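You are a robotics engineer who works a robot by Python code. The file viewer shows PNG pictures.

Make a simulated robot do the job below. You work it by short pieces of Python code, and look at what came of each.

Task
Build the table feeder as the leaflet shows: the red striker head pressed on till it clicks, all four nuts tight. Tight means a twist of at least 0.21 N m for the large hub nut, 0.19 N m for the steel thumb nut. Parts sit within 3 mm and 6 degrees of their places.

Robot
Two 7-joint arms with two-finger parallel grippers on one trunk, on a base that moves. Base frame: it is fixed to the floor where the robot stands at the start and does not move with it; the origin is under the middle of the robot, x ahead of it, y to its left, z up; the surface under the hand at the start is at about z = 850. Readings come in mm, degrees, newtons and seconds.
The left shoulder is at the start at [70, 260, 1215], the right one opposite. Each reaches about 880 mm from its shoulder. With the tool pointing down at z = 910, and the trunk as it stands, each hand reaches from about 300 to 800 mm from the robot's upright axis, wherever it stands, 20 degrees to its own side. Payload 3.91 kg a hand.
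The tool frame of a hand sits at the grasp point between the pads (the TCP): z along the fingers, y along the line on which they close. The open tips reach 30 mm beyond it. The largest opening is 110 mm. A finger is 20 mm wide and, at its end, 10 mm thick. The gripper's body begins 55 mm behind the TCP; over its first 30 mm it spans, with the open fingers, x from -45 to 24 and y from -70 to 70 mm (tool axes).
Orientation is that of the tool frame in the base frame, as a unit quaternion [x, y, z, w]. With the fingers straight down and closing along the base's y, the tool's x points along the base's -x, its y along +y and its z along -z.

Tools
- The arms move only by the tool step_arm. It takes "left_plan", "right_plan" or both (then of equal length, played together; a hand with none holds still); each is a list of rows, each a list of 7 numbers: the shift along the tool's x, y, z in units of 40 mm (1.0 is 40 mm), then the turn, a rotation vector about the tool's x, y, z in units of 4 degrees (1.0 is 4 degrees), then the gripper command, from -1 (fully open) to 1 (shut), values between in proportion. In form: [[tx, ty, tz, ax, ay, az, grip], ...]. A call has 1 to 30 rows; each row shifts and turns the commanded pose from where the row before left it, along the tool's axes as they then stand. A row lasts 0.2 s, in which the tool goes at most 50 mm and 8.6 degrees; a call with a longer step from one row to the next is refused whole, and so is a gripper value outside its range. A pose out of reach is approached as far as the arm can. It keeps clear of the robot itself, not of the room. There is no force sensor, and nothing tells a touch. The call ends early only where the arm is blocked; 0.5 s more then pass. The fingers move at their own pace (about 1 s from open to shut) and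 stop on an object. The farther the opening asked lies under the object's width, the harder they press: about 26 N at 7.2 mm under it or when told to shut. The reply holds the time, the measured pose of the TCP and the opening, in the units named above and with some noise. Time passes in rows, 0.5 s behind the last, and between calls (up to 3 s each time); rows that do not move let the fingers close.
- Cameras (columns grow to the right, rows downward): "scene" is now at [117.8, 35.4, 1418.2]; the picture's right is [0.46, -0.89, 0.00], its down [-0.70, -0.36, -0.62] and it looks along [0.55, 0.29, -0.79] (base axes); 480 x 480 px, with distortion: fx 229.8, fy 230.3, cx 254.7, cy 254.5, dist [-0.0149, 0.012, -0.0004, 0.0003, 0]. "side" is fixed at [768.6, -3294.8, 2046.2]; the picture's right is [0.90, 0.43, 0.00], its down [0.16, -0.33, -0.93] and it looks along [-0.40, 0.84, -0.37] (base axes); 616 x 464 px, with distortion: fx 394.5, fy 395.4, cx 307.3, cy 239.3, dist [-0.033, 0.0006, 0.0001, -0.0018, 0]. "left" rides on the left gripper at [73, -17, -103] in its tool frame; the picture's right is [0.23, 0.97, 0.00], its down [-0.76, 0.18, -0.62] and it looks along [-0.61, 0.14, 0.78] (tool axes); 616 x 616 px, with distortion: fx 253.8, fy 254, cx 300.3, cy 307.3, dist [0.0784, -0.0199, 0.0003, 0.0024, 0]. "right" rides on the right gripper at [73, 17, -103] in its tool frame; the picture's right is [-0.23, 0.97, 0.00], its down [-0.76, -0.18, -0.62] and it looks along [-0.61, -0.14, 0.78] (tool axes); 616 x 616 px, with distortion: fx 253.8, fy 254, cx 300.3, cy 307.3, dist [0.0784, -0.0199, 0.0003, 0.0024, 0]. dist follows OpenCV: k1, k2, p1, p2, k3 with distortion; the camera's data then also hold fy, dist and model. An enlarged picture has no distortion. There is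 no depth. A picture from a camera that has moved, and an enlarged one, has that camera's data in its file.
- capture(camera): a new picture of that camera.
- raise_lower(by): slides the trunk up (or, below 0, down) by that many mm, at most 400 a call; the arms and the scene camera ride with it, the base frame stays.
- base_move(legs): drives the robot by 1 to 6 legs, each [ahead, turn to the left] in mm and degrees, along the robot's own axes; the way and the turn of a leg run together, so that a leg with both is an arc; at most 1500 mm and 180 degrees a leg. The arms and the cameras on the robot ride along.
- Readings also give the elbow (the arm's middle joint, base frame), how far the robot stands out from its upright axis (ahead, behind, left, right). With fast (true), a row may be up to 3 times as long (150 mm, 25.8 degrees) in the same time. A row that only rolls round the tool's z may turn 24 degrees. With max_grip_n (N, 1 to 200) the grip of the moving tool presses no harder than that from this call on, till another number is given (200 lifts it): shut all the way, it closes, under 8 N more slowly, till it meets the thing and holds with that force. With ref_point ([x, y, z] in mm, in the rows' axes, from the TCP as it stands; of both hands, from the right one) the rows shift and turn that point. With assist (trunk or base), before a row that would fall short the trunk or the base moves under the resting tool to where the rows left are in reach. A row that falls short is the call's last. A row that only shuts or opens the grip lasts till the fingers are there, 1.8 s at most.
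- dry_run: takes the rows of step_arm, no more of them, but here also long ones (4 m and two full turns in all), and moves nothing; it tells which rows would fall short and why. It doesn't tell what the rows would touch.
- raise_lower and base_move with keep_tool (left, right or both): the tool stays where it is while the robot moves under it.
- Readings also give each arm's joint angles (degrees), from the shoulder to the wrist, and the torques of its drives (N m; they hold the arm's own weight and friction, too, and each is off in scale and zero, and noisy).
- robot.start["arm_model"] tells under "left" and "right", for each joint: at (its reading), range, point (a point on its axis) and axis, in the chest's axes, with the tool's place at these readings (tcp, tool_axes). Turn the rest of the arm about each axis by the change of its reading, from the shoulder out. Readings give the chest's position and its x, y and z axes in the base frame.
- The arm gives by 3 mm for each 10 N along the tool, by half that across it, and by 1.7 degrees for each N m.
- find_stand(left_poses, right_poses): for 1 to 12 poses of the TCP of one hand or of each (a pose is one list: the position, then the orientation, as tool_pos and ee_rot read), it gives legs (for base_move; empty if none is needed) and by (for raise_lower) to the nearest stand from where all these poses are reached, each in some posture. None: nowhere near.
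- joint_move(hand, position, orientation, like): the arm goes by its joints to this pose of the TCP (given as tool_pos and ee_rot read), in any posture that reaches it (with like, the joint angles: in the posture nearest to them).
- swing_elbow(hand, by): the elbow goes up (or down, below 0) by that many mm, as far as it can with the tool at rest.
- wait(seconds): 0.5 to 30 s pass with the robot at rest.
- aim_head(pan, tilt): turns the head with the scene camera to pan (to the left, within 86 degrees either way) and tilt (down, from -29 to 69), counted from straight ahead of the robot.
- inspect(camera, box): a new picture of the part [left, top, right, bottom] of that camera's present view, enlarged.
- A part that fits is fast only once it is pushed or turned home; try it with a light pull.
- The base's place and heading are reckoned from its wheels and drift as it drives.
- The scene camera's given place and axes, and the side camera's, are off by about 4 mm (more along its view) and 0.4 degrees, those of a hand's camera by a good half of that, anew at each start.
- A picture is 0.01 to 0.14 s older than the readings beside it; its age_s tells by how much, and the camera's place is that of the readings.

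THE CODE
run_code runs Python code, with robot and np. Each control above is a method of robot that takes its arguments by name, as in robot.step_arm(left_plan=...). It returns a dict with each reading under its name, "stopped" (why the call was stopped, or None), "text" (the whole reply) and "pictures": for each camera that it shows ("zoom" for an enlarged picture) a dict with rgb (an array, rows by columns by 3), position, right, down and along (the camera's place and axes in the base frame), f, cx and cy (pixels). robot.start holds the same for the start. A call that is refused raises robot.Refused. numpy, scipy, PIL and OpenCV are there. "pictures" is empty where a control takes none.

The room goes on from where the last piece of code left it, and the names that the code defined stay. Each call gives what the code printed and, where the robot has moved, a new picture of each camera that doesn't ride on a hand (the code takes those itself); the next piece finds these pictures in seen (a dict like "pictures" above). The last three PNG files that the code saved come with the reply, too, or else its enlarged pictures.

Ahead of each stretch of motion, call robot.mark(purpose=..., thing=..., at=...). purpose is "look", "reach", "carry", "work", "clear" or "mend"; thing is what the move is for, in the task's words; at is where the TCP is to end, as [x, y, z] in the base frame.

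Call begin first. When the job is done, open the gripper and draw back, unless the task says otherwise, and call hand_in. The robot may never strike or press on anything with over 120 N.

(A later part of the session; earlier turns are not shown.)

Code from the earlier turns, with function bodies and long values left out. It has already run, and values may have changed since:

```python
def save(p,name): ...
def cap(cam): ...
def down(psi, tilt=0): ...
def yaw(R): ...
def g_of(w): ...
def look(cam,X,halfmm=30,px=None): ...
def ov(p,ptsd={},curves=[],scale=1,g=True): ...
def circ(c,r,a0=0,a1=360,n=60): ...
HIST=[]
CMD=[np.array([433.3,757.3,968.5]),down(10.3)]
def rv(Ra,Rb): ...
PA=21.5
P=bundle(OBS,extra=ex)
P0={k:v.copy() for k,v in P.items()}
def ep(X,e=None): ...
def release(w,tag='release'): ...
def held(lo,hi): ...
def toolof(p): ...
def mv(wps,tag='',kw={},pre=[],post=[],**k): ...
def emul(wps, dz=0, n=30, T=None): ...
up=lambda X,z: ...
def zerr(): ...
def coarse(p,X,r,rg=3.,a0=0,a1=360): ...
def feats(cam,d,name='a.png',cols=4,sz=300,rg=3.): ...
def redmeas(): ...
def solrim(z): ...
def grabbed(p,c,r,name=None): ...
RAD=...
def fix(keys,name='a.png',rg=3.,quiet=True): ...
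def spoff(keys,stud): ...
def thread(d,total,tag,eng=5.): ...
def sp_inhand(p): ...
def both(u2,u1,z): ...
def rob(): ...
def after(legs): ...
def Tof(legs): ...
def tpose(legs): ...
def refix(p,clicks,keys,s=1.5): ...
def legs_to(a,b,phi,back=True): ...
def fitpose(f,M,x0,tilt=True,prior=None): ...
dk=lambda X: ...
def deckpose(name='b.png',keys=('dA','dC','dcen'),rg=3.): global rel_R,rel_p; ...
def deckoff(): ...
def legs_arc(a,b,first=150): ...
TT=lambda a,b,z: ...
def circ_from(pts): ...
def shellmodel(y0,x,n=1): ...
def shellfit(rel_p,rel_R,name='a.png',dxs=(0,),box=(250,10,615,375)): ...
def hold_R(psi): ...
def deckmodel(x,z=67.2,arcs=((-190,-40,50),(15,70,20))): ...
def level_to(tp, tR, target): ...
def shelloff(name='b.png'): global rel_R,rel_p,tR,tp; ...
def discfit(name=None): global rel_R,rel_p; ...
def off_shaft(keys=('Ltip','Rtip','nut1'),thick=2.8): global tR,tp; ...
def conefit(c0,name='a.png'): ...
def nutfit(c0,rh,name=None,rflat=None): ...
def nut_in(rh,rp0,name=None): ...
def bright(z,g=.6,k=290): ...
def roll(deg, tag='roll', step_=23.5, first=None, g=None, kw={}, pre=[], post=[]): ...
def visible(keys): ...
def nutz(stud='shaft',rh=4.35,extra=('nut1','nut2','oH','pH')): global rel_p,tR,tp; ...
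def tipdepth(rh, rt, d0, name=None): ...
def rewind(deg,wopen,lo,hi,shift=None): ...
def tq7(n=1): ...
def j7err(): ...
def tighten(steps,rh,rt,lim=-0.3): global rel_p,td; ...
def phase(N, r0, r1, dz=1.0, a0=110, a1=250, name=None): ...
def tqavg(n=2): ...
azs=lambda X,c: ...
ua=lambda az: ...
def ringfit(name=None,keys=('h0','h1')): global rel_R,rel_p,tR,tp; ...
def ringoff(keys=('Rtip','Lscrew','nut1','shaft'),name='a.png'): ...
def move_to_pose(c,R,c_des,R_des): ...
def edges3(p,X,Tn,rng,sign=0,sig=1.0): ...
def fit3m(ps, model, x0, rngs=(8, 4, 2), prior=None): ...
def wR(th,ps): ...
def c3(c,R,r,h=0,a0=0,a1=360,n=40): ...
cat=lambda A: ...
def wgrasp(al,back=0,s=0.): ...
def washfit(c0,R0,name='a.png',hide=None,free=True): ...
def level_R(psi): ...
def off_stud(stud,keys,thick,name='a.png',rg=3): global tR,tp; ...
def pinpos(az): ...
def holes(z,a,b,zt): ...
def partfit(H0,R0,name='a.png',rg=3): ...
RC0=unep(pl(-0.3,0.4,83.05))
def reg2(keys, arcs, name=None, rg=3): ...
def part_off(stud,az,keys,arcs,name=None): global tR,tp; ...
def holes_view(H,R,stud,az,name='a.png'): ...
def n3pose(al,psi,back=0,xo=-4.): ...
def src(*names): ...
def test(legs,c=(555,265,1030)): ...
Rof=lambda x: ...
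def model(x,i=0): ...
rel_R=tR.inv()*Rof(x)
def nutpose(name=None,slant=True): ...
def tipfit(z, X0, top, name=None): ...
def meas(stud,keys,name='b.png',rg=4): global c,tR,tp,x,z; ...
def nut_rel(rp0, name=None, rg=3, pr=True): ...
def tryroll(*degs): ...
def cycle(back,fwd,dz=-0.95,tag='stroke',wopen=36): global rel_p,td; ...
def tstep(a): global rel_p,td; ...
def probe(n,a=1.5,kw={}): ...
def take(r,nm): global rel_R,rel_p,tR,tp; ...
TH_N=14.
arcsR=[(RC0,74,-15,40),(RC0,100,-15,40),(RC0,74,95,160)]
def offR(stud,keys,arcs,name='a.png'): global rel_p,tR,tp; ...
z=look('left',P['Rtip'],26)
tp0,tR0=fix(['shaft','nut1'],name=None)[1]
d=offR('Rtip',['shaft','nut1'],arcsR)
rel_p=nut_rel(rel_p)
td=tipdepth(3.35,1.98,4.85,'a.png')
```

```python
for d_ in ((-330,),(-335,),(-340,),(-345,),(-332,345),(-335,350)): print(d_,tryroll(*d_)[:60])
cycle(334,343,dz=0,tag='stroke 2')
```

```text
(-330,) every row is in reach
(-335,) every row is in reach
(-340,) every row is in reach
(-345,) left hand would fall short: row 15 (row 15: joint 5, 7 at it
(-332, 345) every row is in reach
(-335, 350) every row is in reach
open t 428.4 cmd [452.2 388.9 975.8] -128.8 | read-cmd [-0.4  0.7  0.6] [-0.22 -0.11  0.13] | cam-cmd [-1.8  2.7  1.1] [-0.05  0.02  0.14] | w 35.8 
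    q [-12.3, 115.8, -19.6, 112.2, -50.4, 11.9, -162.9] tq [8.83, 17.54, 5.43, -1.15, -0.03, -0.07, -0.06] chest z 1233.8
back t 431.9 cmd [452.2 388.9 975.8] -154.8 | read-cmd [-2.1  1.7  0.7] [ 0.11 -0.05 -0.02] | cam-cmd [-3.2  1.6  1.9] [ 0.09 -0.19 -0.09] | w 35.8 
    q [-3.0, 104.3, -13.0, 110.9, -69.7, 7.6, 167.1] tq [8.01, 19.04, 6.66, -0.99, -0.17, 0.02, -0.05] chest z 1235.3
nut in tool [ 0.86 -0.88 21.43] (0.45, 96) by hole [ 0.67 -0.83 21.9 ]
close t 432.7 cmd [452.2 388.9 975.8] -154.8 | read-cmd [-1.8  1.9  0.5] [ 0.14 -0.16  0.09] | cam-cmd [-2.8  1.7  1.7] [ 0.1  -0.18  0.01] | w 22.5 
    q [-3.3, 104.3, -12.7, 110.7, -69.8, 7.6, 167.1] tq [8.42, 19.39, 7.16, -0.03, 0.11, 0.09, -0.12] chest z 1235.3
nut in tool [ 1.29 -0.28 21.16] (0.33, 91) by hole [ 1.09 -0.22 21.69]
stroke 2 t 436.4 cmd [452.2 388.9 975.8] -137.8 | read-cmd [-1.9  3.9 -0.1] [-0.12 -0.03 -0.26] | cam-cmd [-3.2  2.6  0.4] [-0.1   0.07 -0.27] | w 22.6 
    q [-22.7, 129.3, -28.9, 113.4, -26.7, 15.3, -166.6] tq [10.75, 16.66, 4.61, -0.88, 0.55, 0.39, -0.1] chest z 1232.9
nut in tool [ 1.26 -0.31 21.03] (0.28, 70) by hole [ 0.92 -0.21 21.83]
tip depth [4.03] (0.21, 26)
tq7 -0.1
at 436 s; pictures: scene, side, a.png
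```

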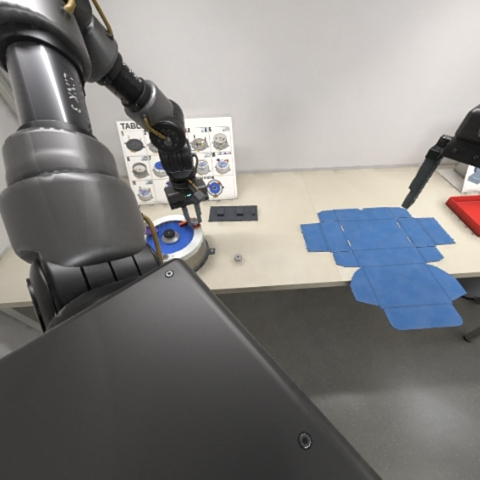

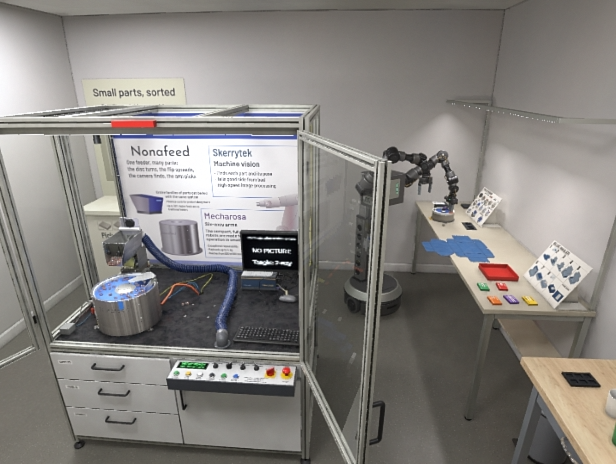

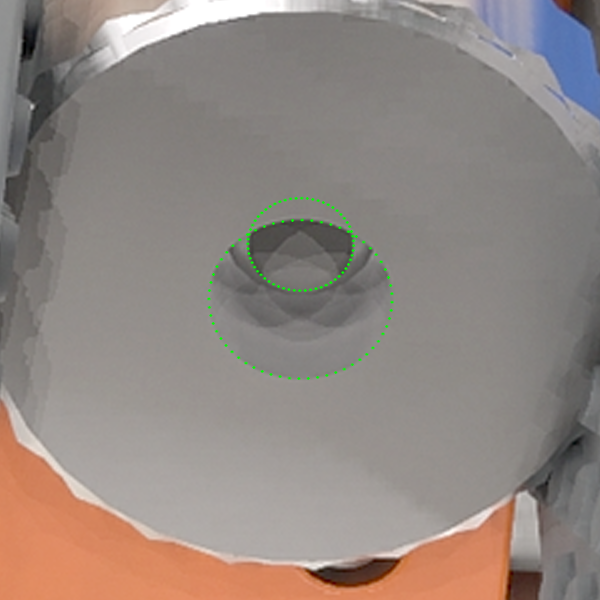

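```python
def cycle(back,fwd,dz=-0.95,tag='stroke',wopen=36,shift=None):
    global rel_p,td
    release(wopen,'open'); roll(-back,'back',first=shift); r=nut_rel(rel_p)
    off=r-[0.2,-0.15,r[2]]
    if abs(off[0])>1.3 or abs(off[1])>2.0:
        tR_=toolof(cap('left'))[1]; mv([(CMD[0]+tR_.apply(off)*.7,None,1.0)],'centre+close',post=[1.0])
    else: mv([],'close',post=[1.0])
    held(21,27); rel_p=nut_rel(r*[1,0,1])
    roll(fwd,tag,first=np.array([0,0,dz]) if dz else None)
    rel_p=nut_rel(rel_p); td=tipdepth(3.35,1.98,td-fwd/360,'a.png'); print('tq7',tq7())
cycle(343,346,dz=-0.4,tag='stroke 3',shift=down(-154.8).apply([0.6,-0.4,0]))
assert td<3.3 and tq7()>-.25
cycle(346,346,dz=-0.95,tag='stroke 4')
```

```text
open t 437.3 cmd [452.2 388.9 975.8] -137.8 | read-cmd [-2.1  3.4  0.4] [-0.16  0.07 -0.11] | cam-cmd [-3.1  0.6  1.3] [-0.14  0.11 -0.15] | w 36.6 
    q [-22.6, 129.3, -29.0, 113.4, -26.7, 15.4, -166.5] tq [11.01, 15.3, 3.33, -2.5, -0.1, 0.11, -0.11] chest z 1233.1
back t 440.8 cmd [451.9 388.3 975.8] -154.8 | read-cmd [-1.1  1.7  2.2] [-0.06 -0.32  0.2 ] | cam-cmd [-1.7  1.4  3.2] [-0.01 -0.28  0.14] | w 36.6 
    q [-2.3, 104.0, -13.0, 111.0, -70.4, 7.5, 167.4] tq [8.41, 18.91, 6.88, -0.91, -0.1, 0.18, -0.05] chest z 1233.3
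nut in tool [ 0.27  0.28 22.45] (0.3, 90) by hole [ 0.12  0.33 22.87]
close t 441.6 cmd [451.9 388.3 975.8] -154.8 | read-cmd [-1.1  2.2  2.2] [-0.09 -0.21  0.34] | cam-cmd [-2.4  1.6  1.7] [-0.04 -0.18  0.27] | w 23.5 
    q [-2.4, 104.0, -12.8, 110.9, -70.5, 7.5, 167.4] tq [8.29, 18.75, 6.8, 0.21, 0.35, 0.45, -0.06] chest z 1233.3
nut in tool [ 0.6  -0.26 22.45] (0.29, 88) by hole [ 0.51 -0.23 22.77]
stroke 3 t 445.2 cmd [451.9 388.3 975.4] -140.8 | read-cmd [-2.6  2.8  1.9] [-0.23 -0.06 -0.3 ] | cam-cmd [-2.3  2.8  0.8] [-0.19 -0.   -0.34] | w 23.5 
    q [-22.8, 129.3, -29.2, 113.5, -26.3, 15.1, -169.7] tq [10.3, 16.32, 3.4, -0.76, -0.18, 0.6, -0.18] chest z 1234.0
nut in tool [ 0.7  -0.31 22.09] (0.33, 77) by hole [ 0.67 -0.28 22.34]
tip depth [3.04] (0.15, 29)
tq7 -0.18
open t 446.2 cmd [451.9 388.3 975.4] -140.8 | read-cmd [-3.3  2.1  1. ] [-0.27  0.04 -0.3 ] | cam-cmd [-1.9  1.8  1.2] [-0.22 -0.04 -0.26] | w 36.6 
    q [-22.9, 129.2, -29.0, 113.5, -26.4, 15.2, -169.6] tq [10.15, 15.56, 3.09, -2.1, -0.07, 0.06, -0.05] chest z 1234.1
back t 449.9 cmd [451.9 388.3 975.4] -154.8 | read-cmd [-2.3  1.7  1.2] [ 0.05 -0.29  0.09] | cam-cmd [-1.4  1.3  2.3] [ 0.01 -0.17  0.17] | w 36.6 
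    q [-3.0, 104.1, -12.9, 110.9, -69.8, 7.4, 167.3] tq [8.82, 18.69, 6.91, 0.03, -0.15, 0.0, -0.11] chest z 1233.7
nut in tool [ 0.49  0.69 22.39] (0.3, 89) by hole [ 0.38  0.74 22.77]
close t 450.6 cmd [451.9 388.3 975.4] -154.8 | read-cmd [-3.2  3.1  1.5] [-0.11 -0.1  -0.25] | cam-cmd [-2.4  2.4  1.8] [ 0.02 -0.14 -0.02] | w 22.2 
    q [-3.0, 104.1, -12.9, 110.9, -69.8, 7.5, 167.1] tq [9.29, 20.22, 7.58, -1.01, 0.64, -0.21, -0.13] chest z 1234.1
nut in tool [-0.16 -0.27 22.25] (0.47, 92) by hole [-0.22 -0.25 22.48]
stroke 4 t 454.2 cmd [451.9 388.3 974.4] -140.8 | read-cmd [-2.6  1.4 -0.2] [-0.06  0.12 -0.2 ] | cam-cmd [-3.   1.5  1.5] [ 0.02  0.03 -0.29] | w 21.8 
    q [-22.8, 129.0, -28.6, 113.5, -27.1, 15.0, -169.6] tq [9.45, 15.25, 4.42, -0.75, 0.66, 0.68, -0.05] chest z 1233.8
nut in tool [ 0.14 -0.28 21.94] (0.26, 76) by hole [-0.01 -0.24 22.37]
tip depth [2.06] (0.15, 30)
tq7 -0.05
at 454 s; pictures: scene, side, a.png
```

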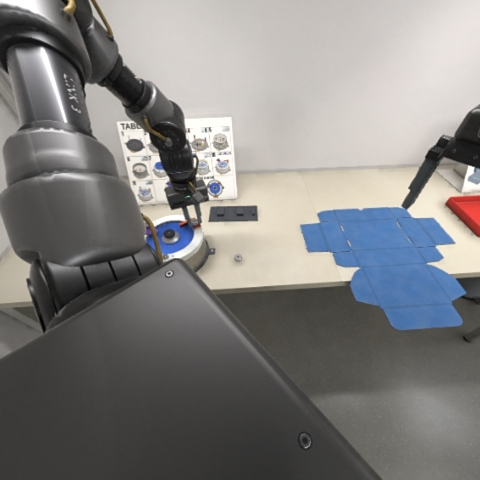

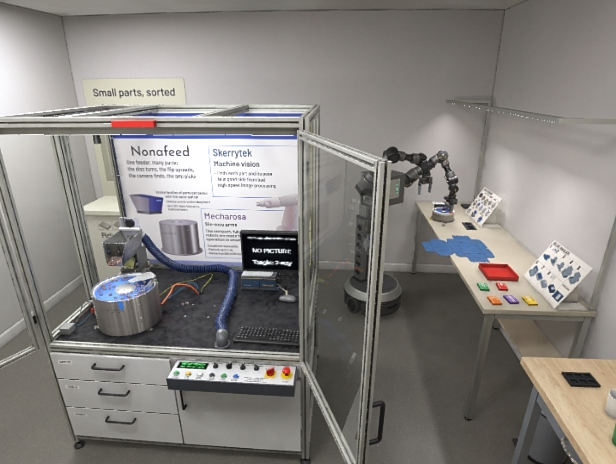

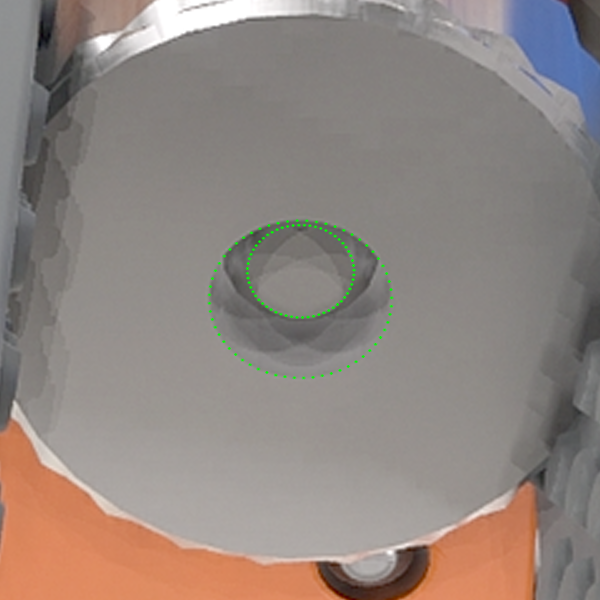

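```python
cycle(346,282,dz=-0.6,tag='stroke 5')
def finish(maxdeg,lim=-.42):
    used=0
    while used<maxdeg and tq7()>lim:
        a=10 if tq7()>-.2 else 5; a=min(a,maxdeg-used); tstep(a); used+=a; h=HIST[-1]; print('    lag',np.round(rv(h['cam'][1],h['cmd'][1])[2],2))
    return used
print(finish(62))
```

```text
open t 455.0 cmd [451.9 388.3 974.4] -140.8 | read-cmd [-4.2  1.5 -0.4] [-0.06  0.12 -0.41] | cam-cmd [-2.6  0.4 -0.1] [-0.04 -0.01 -0.42] | w 35.7 
    q [-22.9, 129.0, -28.4, 113.6, -27.1, 14.9, -169.6] tq [11.09, 15.71, 3.21, -2.15, -0.14, 0.15, -0.03] chest z 1233.8
back t 458.6 cmd [451.9 388.3 974.4] -154.8 | read-cmd [-1.8  3.5 -0. ] [ 0.02 -0.18 -0.02] | cam-cmd [-1.   0.4  1. ] [ 0.03 -0.31 -0.11] | w 35.7 
    q [-2.9, 104.1, -13.1, 110.8, -69.7, 7.4, 167.1] tq [7.76, 19.23, 7.15, -0.68, -0.12, -0.01, -0.03] chest z 1231.6
nut in tool [ 0.53  0.03 22.14] (0.38, 92) by hole [ 0.48  0.04 22.37]
close t 459.4 cmd [451.9 388.3 974.4] -154.8 | read-cmd [-1.9  1.5  1. ] [ 0.02 -0.18 -0.02] | cam-cmd [-2.9  2.4  1.5] [-0.03 -0.28  0.01] | w 23.2 
    q [-2.7, 104.1, -13.3, 111.0, -69.7, 7.4, 167.2] tq [8.84, 19.29, 6.63, -0.44, -0.02, 0.07, -0.16] chest z 1231.6
nut in tool [-0.09 -0.27 21.51] (0.43, 91) by hole [-0.3  -0.23 22.02]
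stroke 5 t 462.6 cmd [451.9 388.3 973.8] -76.8 | read-cmd [-1.   2.   0.6] [-0.2  -0.04  0.44] | cam-cmd [-2.4  1.9  0.7] [-0.27 -0.07  0.34] | w 23.3 
    q [-18.6, 123.6, -25.0, 113.0, -36.3, 13.9, -107.5] tq [10.37, 17.0, 4.31, -0.68, -0.06, 0.38, -0.3] chest z 1231.4
nut in tool [-0.23 -0.19 22.32] (0.24, 113) by hole [-0.07 -0.22 22.08]
tip depth [1.21] (0.12, 30)
tq7 -0.3
turn 5 j7 -112.6 tq7 -0.29 depth 1.21 w 23.3 in tool [ 0.21 -0.18 22.29] phase (24, 6.78, 0.006)
    lag -0.06
turn 5 j7 -117.4 tq7 -0.2 depth 1.21 w 23.3 in tool [-0.29 -0.16 22.24] phase (24, 2.65, 0.007)
    lag 0.11
turn 5 j7 -121.8 tq7 -0.19 depth 1.22 w 22.6 in tool [-0.09 -0.2  22.23] phase (24, 2.45, 0.028)
    lag 0.06
turn 10 j7 -131.5 tq7 -0.23 depth 1.23 w 21.9 in tool [-0.59 -0.15 22.45] phase (24, -5.71, 0.044)
    lag 0.04
turn 5 j7 -136.0 tq7 -0.41 depth 1.23 w 21.8 in tool [-0.36 -0.18 22.47] phase (24, -5.2, 0.027)
    lag 0.55
turn 5 j7 -140.9 tq7 -0.56 depth 1.23 w 21.9 in tool [-0.27 -0.18 22.48] phase (24, 6.37, 0.023)
    lag 0.68
35
at 467 s; pictures: scene, side, a.png
```

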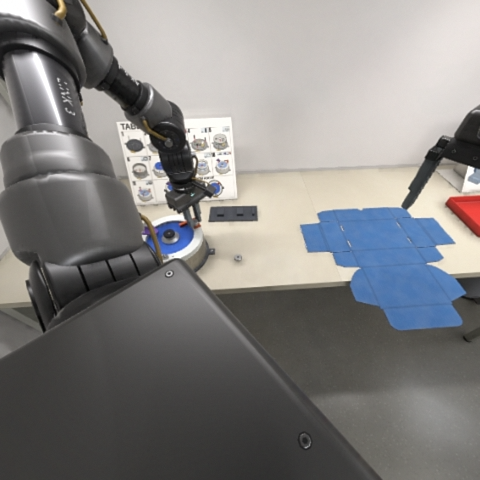

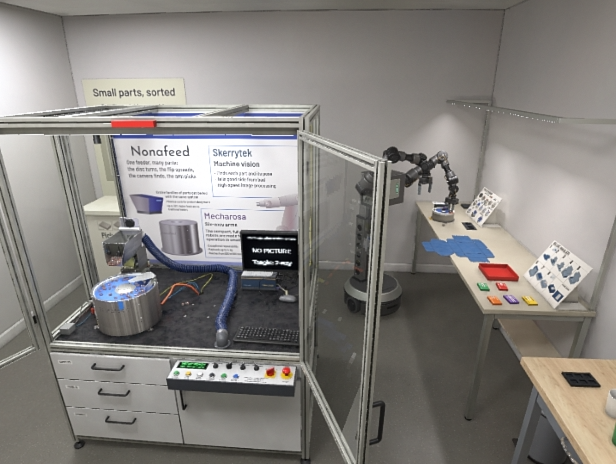

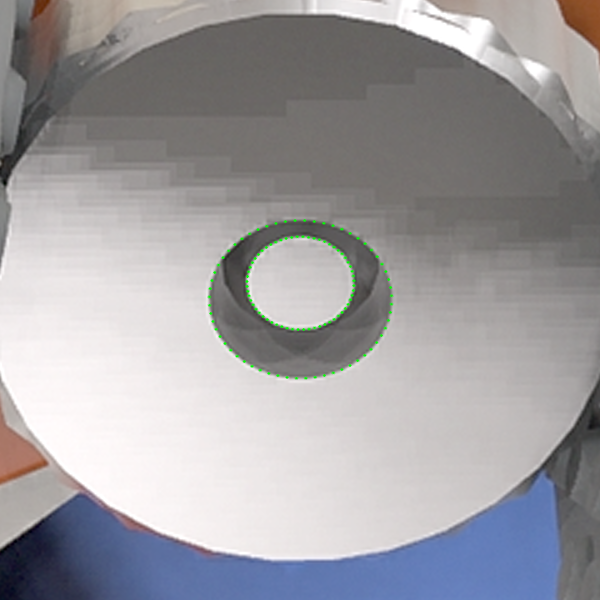

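```python
for k,s_ in (('Rnut','Rtip'),('Lnut','Ltip')):
    P0[k]=P0[s_]+[0,0,1.21]; P[k]=ep(P0[k]); RAD[k]=(3.35,{})
n1=P['nut1'].copy(); ya=yaw(CMD[1]); yb=5.; print(ya)
dl=np.array([-2.5,2.,1.5]); hov=n1+[0,0,23+28]-dl
wps=[(up(CMD[0],1010),down(ya+14),g_of(42)),(up((CMD[0]+hov)/2,1012),down(ya+(yb-ya)*.5)),(up(hov,985),down(yb-16)),(hov,down(yb))]
print(emul([w[:2] for w in wps]+[(hov-[0,0,30],down(yb))]))
robot.mark(purpose='clear',thing='steel thumb nut',at=[float(v) for v in up(CMD[0],1010)])
release(40,'open')
robot.mark(purpose='reach',thing='steel thumb nut',at=[float(v) for v in n1+[0,0,23]])
p=mv(wps,'hover nut1',blend=30)
tp,tR=toolof(p); r=nut_rel(tR.inv().apply(n1-tp),'b.png',rg=5); print(tp+tR.apply(r),n1)
save(ov(p,{k:P[k] for k in ('Ftip','Ltip','Rtip','shaft','nut1','Lscrew','Rscrew')},[],1.3,False),'a.png')
```

```text
-111.79673939888362
ok
open t 467.3 cmd [451.9 388.3 973.8] -111.8 | read-cmd [-1.9  2.3  0.7] [-0.28  0.18  0.03] | cam-cmd [-3.1  2.1  0.7] [-0.37  0.06  0.01] | w 39.9 
    q [-21.1, 126.8, -27.4, 113.3, -30.4, 14.7, -141.4] tq [9.84, 16.68, 3.72, -2.25, -0.05, 0.05, -0.13] chest z 1231.9
hover nut1 t 471.2 cmd [422.9 236.7 912.8] 5.0 | read-cmd [-3.6  1.3  2.1] [-0.22 -0.12 -0.3 ] | cam-cmd [-2.9 -0.7  2.1] [-0.03 -0.17 -0.19] | w 42.0 
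    q [-49.7, 131.3, 6.0, 122.5, -34.1, -1.4, -0.9] tq [15.74, 8.03, 3.54, 0.08, -0.04, -0.07, -0.08] chest z 1234.6
nut in tool [-0.61 -0.43 51.03] (0.24, 104) by hole [-0.17 -0.52 50.11]
[419.507 236.389 863.864] [420.432 238.692 863.261]
at 471 s; pictures: scene, side, b.png, a.png
```

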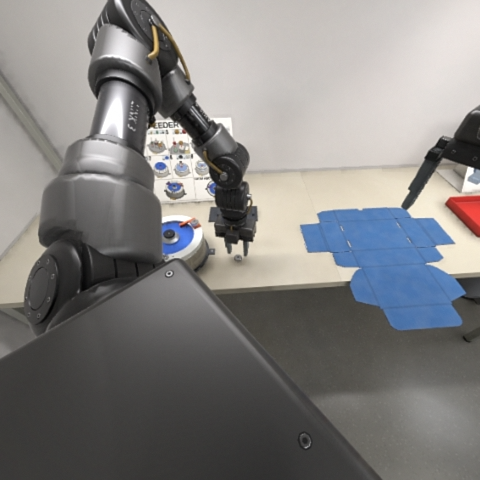

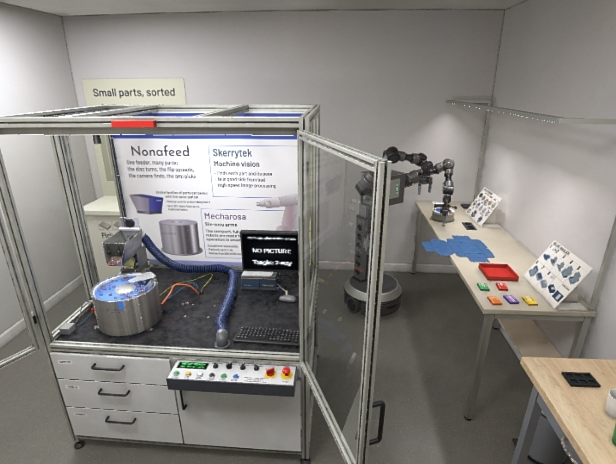

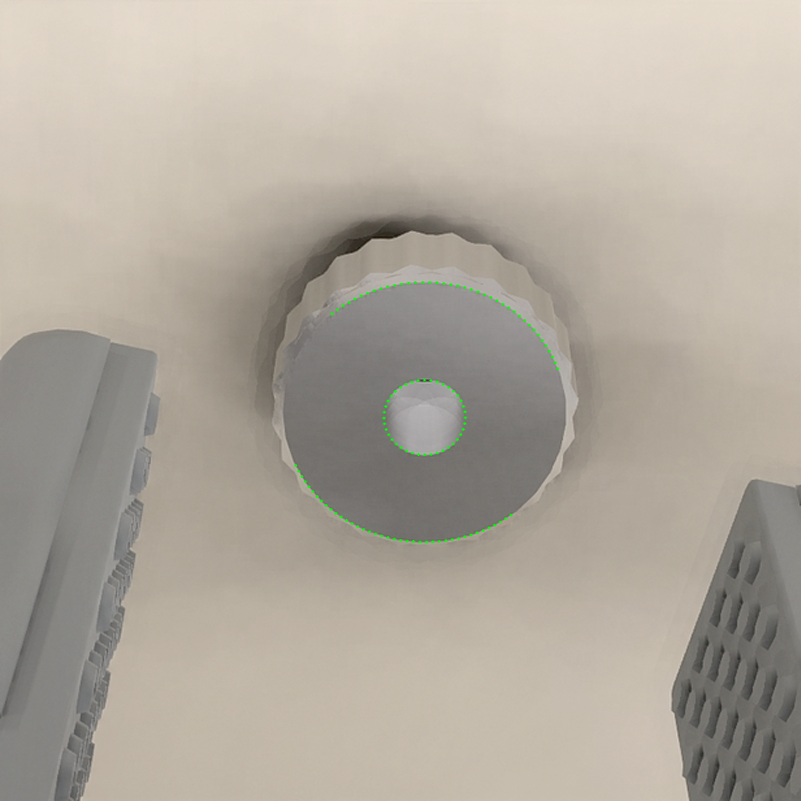

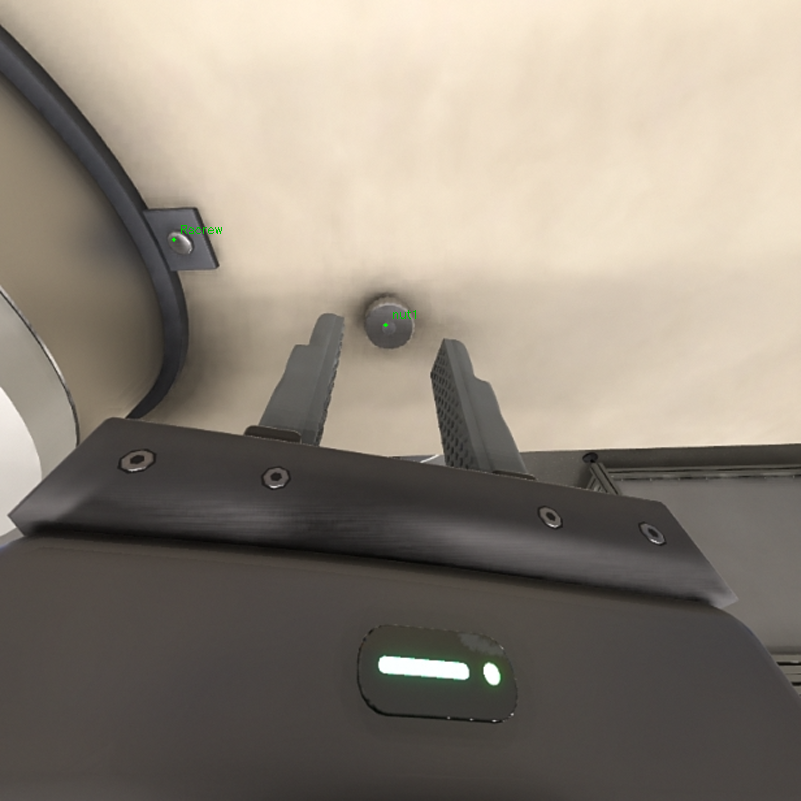

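```python
take(r,'nut1')
```

```text
at nut1 t 472.2 cmd [422.4 236.9 884.7] 5.0 | read-cmd [-1.5  1.5 -0.4] [ 0.    0.   -0.41] | cam-cmd [-3.6  0.4  1.3] [-0.03 -0.13 -0.27] | w 35.0 
    q [-55.7, 131.2, 7.5, 120.5, -31.9, -3.9, -1.6] tq [15.45, 6.76, 3.43, 0.54, -0.04, -0.09, -0.15] chest z 1234.6
nut in tool [ 0.12 -0.49 23.01] (0.24, 109) by hole [ 0.76 -0.64 21.92]
close t 472.9 cmd [422.4 236.9 884.7] 5.0 | read-cmd [-2.9  0.9 -0.3] [-0.11 -0.   -0.41] | cam-cmd [-4.6 -0.  -0. ] [ 0.01 -0.08 -0.3 ] | w 22.5 
    q [-55.7, 131.2, 7.5, 120.6, -31.9, -4.0, -1.5] tq [14.95, 7.98, 3.86, 0.45, -0.06, 0.0, -0.05] chest z 1234.6
nut in tool [ 0.88 -0.18 22.54] (0.26, 108) by hole [ 1.61 -0.36 21.28]
at 473 s; pictures: scene, side, a.png, b.png
```

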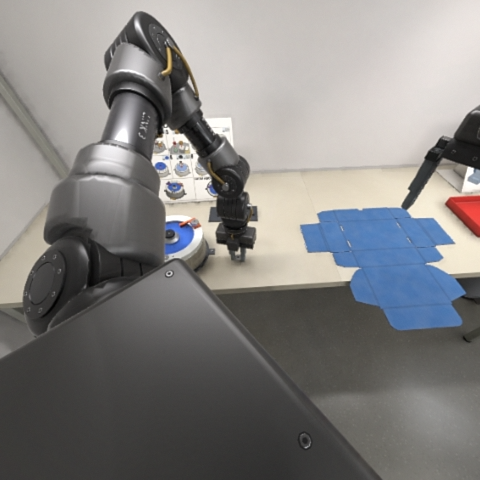

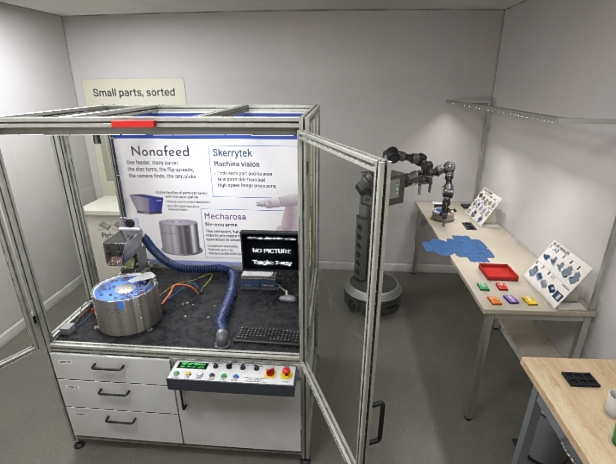

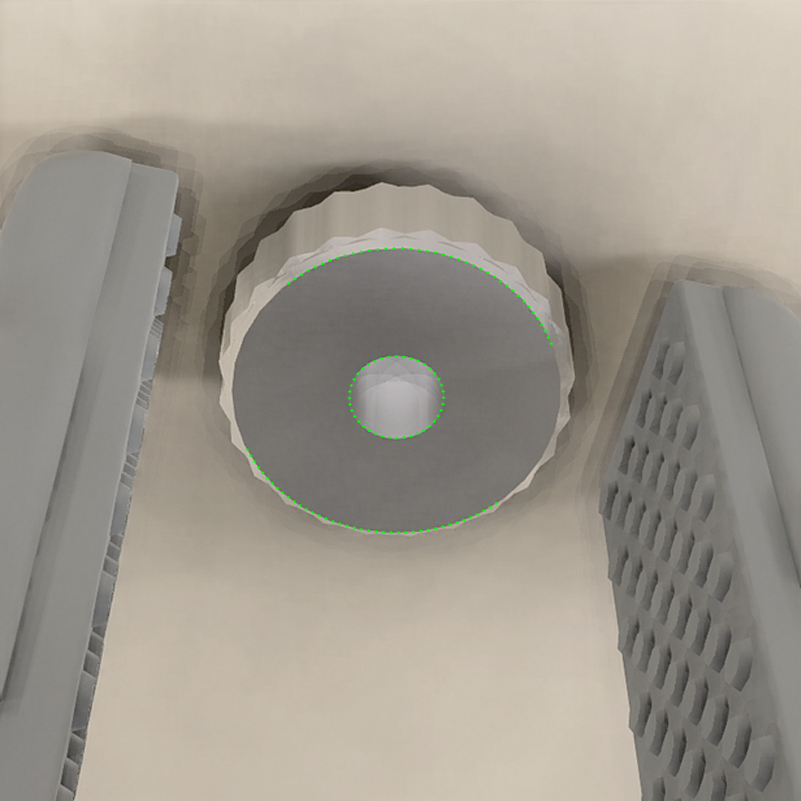

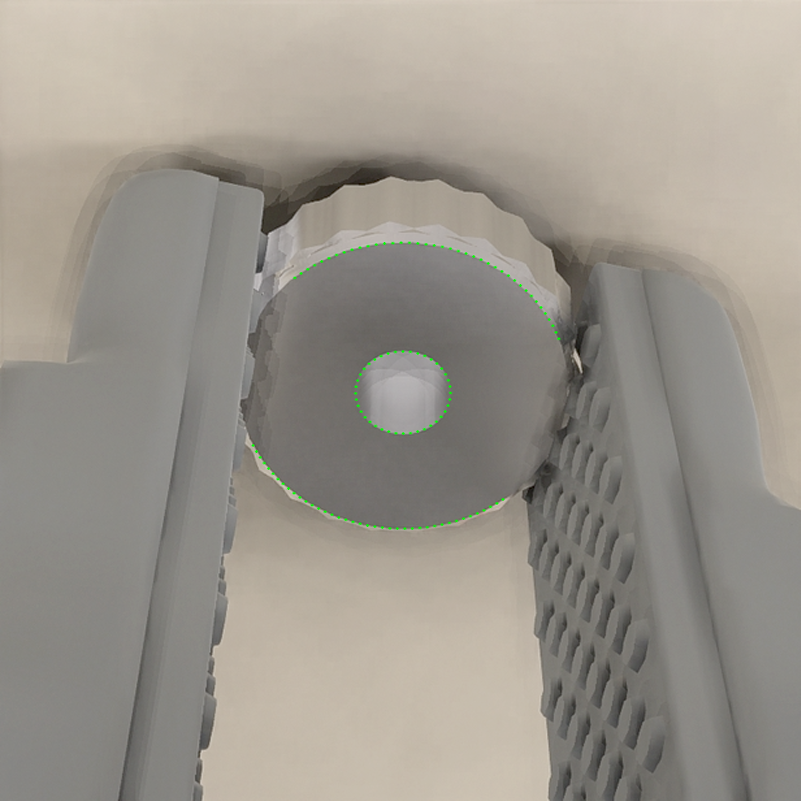

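```python
yf=PA+105; R_=level_R(yf); dl=np.array([-1.5,2.,2.0])
tgt=P['Ftip']+[0,0,TH_N+6]-R_.apply(rel_p)-dl
wps=[(up(CMD[0],1005),down(40)),(up(tgt,1022),down(yf-14)),(tgt+[0,0,10],R_),(tgt,R_)]
print(emul(wps+[(tgt-[0,0,22],R_)]))
robot.mark(purpose='carry',thing='steel thumb nut',at=[float(v) for v in tgt-[0,0,14]])
p=mv(wps,'hover F',blend=30)
save(ov(p,{k:P[k] for k in ('Ftip','Lnut','Rnut','shaft','Lscrew','Rscrew')},[],1.3,False),'b.png')
rel_p=nut_rel(rel_p,'c.png')
```

```text
ok
hover F t 476.7 cmd [305.9 411.  991.2] 126.2 | read-cmd [-2.6  2.5  0.1] [-0.22 -0.36 -0.1 ] | cam-cmd [-2.6  1.7  1.5] [-0.16 -0.26 -0.08] | w 22.5 
    q [14.9, 125.6, -54.1, 138.3, -41.8, 0.5, 93.8] tq [1.91, 15.89, 3.89, 0.37, 0.01, -0.06, -0.11] chest z 1235.7
nut in tool [ 1.11 -0.25 22.13] (0.23, 112) by hole [ 1.07 -0.23 22.22]
at 477 s; pictures: scene, side, b.png, c.png
```

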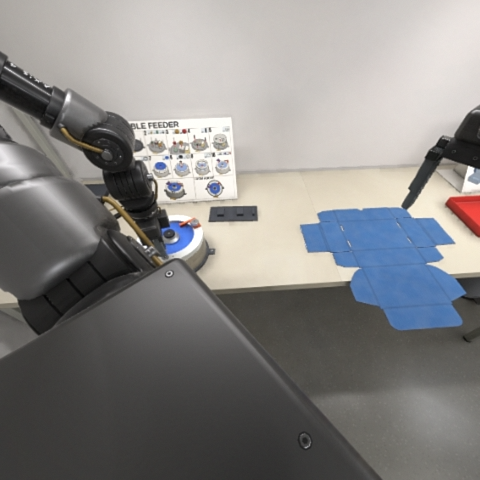

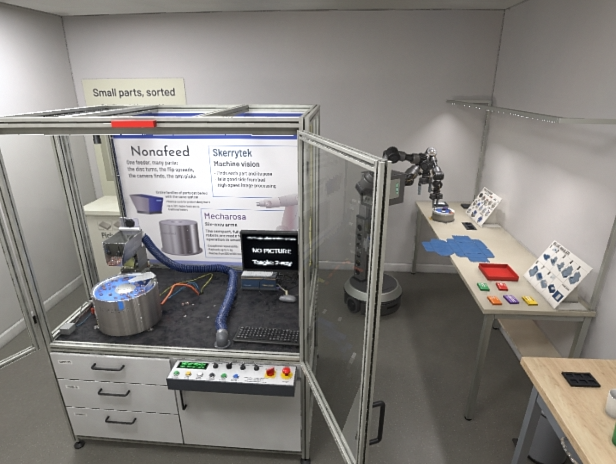

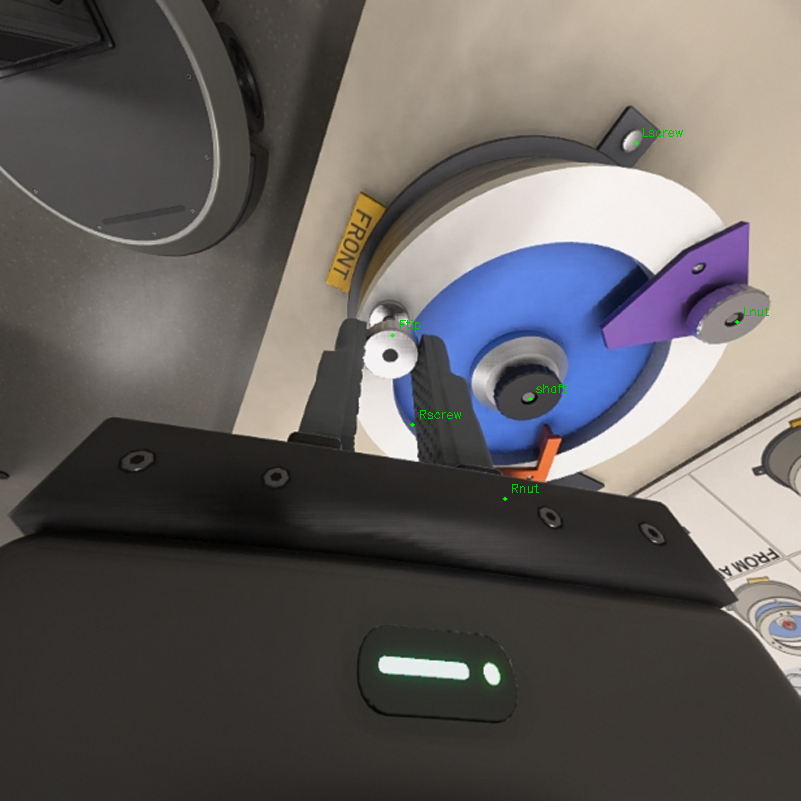

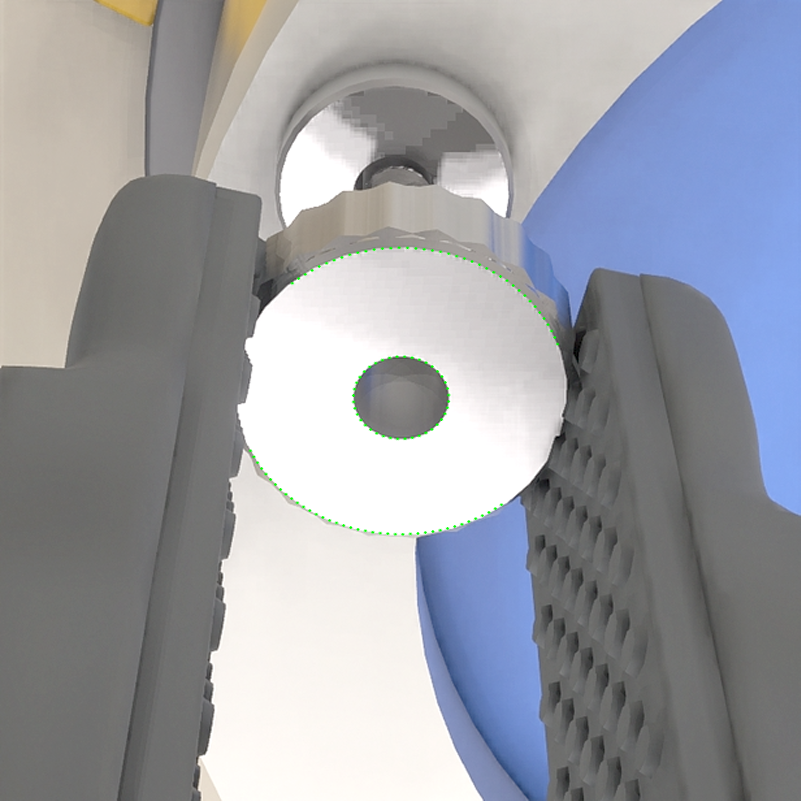

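```python
arcsF=[(RC0,74,95,160),(RC0,100,95,160)]
keysF=['shaft','Lnut','Lscrew']
def offP(stud,keys):
    global tp,tR,rel_p
    tp,tR=fix(keys,rg=4)[1]; rel_p=nut_rel(rel_p,pr=False); b=tp+tR.apply(rel_p)-(tR*rel_R).apply([0,0,TH_N]); d=P[stud]-b
    print('points: rel',np.round(rel_p,2),'tip - nut bottom',np.round(d,2),'true-cmd',np.round(tp-CMD[0],2)); return d
d1=offR('Ftip',keysF,arcsF); d=offP('Ftip',keysF)
z=look('left',P['Ftip']-[0,0,8],20); save(ov(z,{},[circ(P['Ftip']-[0,0,12.9],3.4)[0],circ(P['Ftip']-[0,0,12.9],9.43)[0],circ(P['Ftip'],1.98)[0]],1.3,False),'b.png')
```

```text
view [-0.02 -0.03 -0.31  0.93  1.    0.13] pts [3.9 0.5 1. ] arc 0.43 60
rel [ 1.14 -0.25 22.09] tip - nut bottom [ 0.14 -0.81 -6.06] tilt [-0.29  0.19] true-cmd [-1.62  2.75  1.62]
view [ 0.07 -0.1  -0.15  0.93  0.44  0.23] res [1.3 1.4 1.7]
points: rel [ 1.11 -0.25 22.15] tip - nut bottom [ 0.08 -0.28 -6.1 ] true-cmd [-1.61  2.19  1.72]
at 477 s; pictures: a.png, b.png
```

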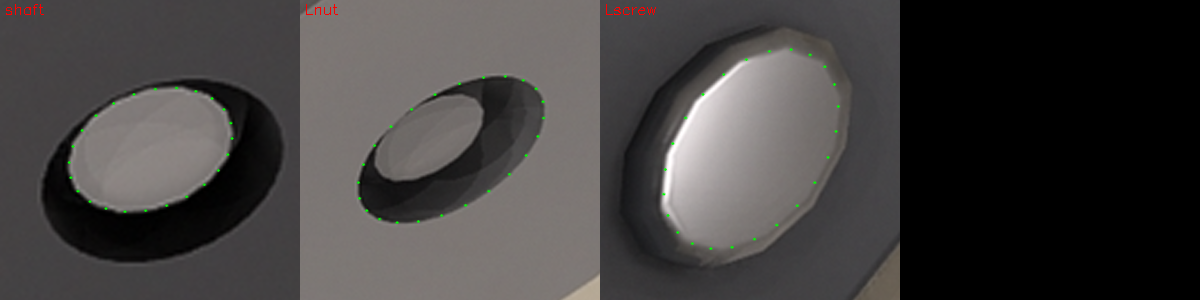

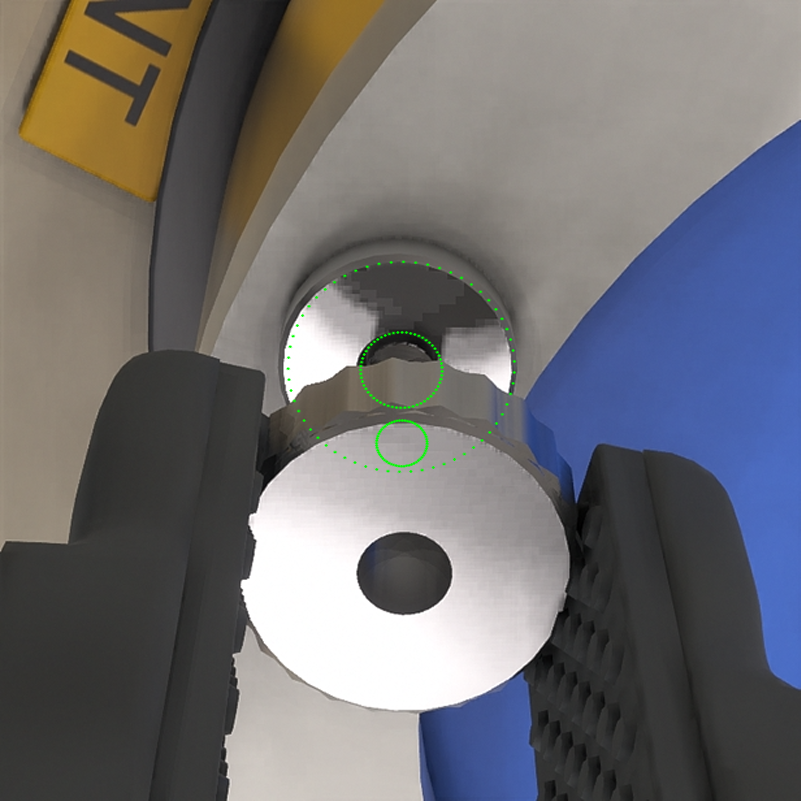

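```python
p=mv([(CMD[0]+[0.05,-0.35,-4.6],None)],'align',v=10)
d1=offR('Ftip',keysF,arcsF); d=offP('Ftip',keysF); d=(d+d1)/2
assert np.hypot(d[0],d[1])<1.0
p=mv([(CMD[0]+[d[0]*.5,d[1]*.5,d[2]-4.3],None)],'insert',v=3,ease=False)
d=offP('Ftip',keysF)
```

```text
align t 477.4 cmd [306.  410.6 986.6] 126.2 | read-cmd [-1.9  1.6  1.3] [-0.27 -0.2  -0.31] | cam-cmd [-2.4  3.   1.8] [-0.1  -0.28 -0.14] | w 22.5 
    q [14.6, 124.8, -54.2, 138.2, -41.8, -0.2, 93.7] tq [2.19, 15.67, 4.22, -0.19, -0.17, 0.03, -0.04] chest z 1235.7
view [-0.04 -0.03 -0.36  1.19 -0.01 -0.26] pts [4.  0.5 1.1] arc 0.47 60
rel [ 1.15 -0.25 22.07] tip - nut bottom [-0.33 -0.79 -1.36] tilt [-0.31  0.14] true-cmd [-1.21  3.04  1.5 ]
view [ 0.05 -0.11 -0.2   1.19 -0.57 -0.18] res [1.4 1.4 1.7]
points: rel [ 1.1  -0.25 22.16] tip - nut bottom [-0.41 -0.25 -1.35] true-cmd [-1.21  2.49  1.58]
insert t 478.3 cmd [305.8 410.4 980.9] 126.2 | read-cmd [-2.9  3.3  1.9] [-0.27 -0.2  -0.31] | cam-cmd [-2.5  3.4  2.5] [-0.1  -0.34 -0.17] | w 22.5 
    q [14.5, 124.1, -54.8, 138.0, -41.7, -1.1, 93.5] tq [2.58, 15.71, 3.78, -0.01, -0.01, 0.03, -0.08] chest z 1235.7
view [ 0.07 -0.07 -0.16  0.45 -0.57 -0.62] res [1.3 1.5 1.8]
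points: rel [ 1.11 -0.25 22.12] tip - nut bottom [ 0.57 -0.33  4.  ] true-cmd [-2.01  2.81  1.85]
at 478 s; pictures: scene, side, a.png
```

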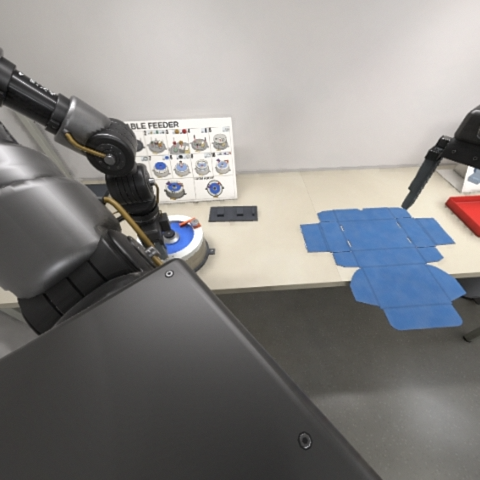

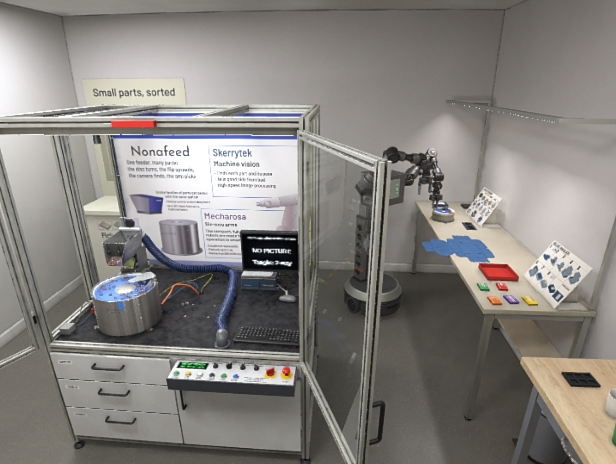

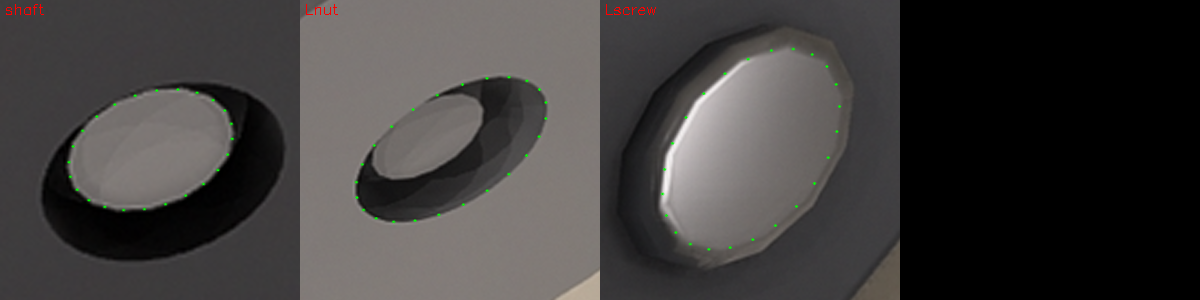

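```python
robot.mark(purpose='work',thing='steel thumb nut',at=[float(v) for v in P['Ftip']+[0,0,24]])
p=mv([(CMD[0]+[0.3,-0.2,-4.9],None)],'to thread',v=3,ease=False)
rel_p=nut_rel(rel_p); td=tipdepth(3.35,1.98,5.3,'b.png')
print([(a,tryroll(a)[:30]) for a in (250,260,270,280)])
roll(258,'stroke 1',first=CMD[1].apply([0.7,0,0])+[0,0,-0.9])
rel_p=nut_rel(rel_p); td=tipdepth(3.35,1.98,4.6,'a.png'); print(tq7())
for d_ in ((-325,),(-330,),(-335,),(-340,),(-328,338),(-332,345)): print(d_,tryroll(*d_)[:70])
```

```text
to thread t 479.1 cmd [306.1 410.2 976. ] 126.2 | read-cmd [-2.4  2.3  1.2] [-0.27 -0.2  -0.31] | cam-cmd [-3.2  2.4  2.2] [-0.05 -0.13 -0.3 ] | w 22.5 
    q [14.3, 123.3, -55.0, 137.7, -41.7, -1.6, 93.3] tq [2.48, 15.79, 3.79, 0.06, -0.08, -0.06, -0.14] chest z 1234.2
nut in tool [ 1.   -0.16 22.59] (0.02, 118) by hole [ 0.95 -0.14 22.7 ]
tip depth [5.35] (0.07, 25)
[(250, 'every row is in reach'), (260, 'every row is in reach'), (270, 'every row is in reach'), (280, 'left hand would fall short: ro')]
stroke 1 t 482.2 cmd [305.7 410.7 975.1] -131.8 | read-cmd [-2.3  2.4  3. ] [ 0.09 -0.11 -0.3 ] | cam-cmd [-3.4  3.1  3.8] [-0.03 -0.08 -0.38] | w 22.1 
    q [23.4, 119.9, -56.4, 137.8, -50.5, -1.3, -164.0] tq [2.44, 14.38, 4.48, 0.33, 0.8, 0.0, -0.17] chest z 1234.2
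nut in tool [ 0.2  -0.14 22.54] (0.24, 107) by hole [ 0.52 -0.21 22.01]
tip depth [4.45] (0.06, 30)
-0.17
(-325,) every row is in reach
(-330,) every row is in reach
(-335,) every row is in reach
(-340,) every row is in reach
(-328, 338) every row is in reach
(-332, 345) left hand would fall short: row 29 (row 29: joint 7 at its end (1 is a
at 482 s; pictures: scene, side, b.png, a.png
```

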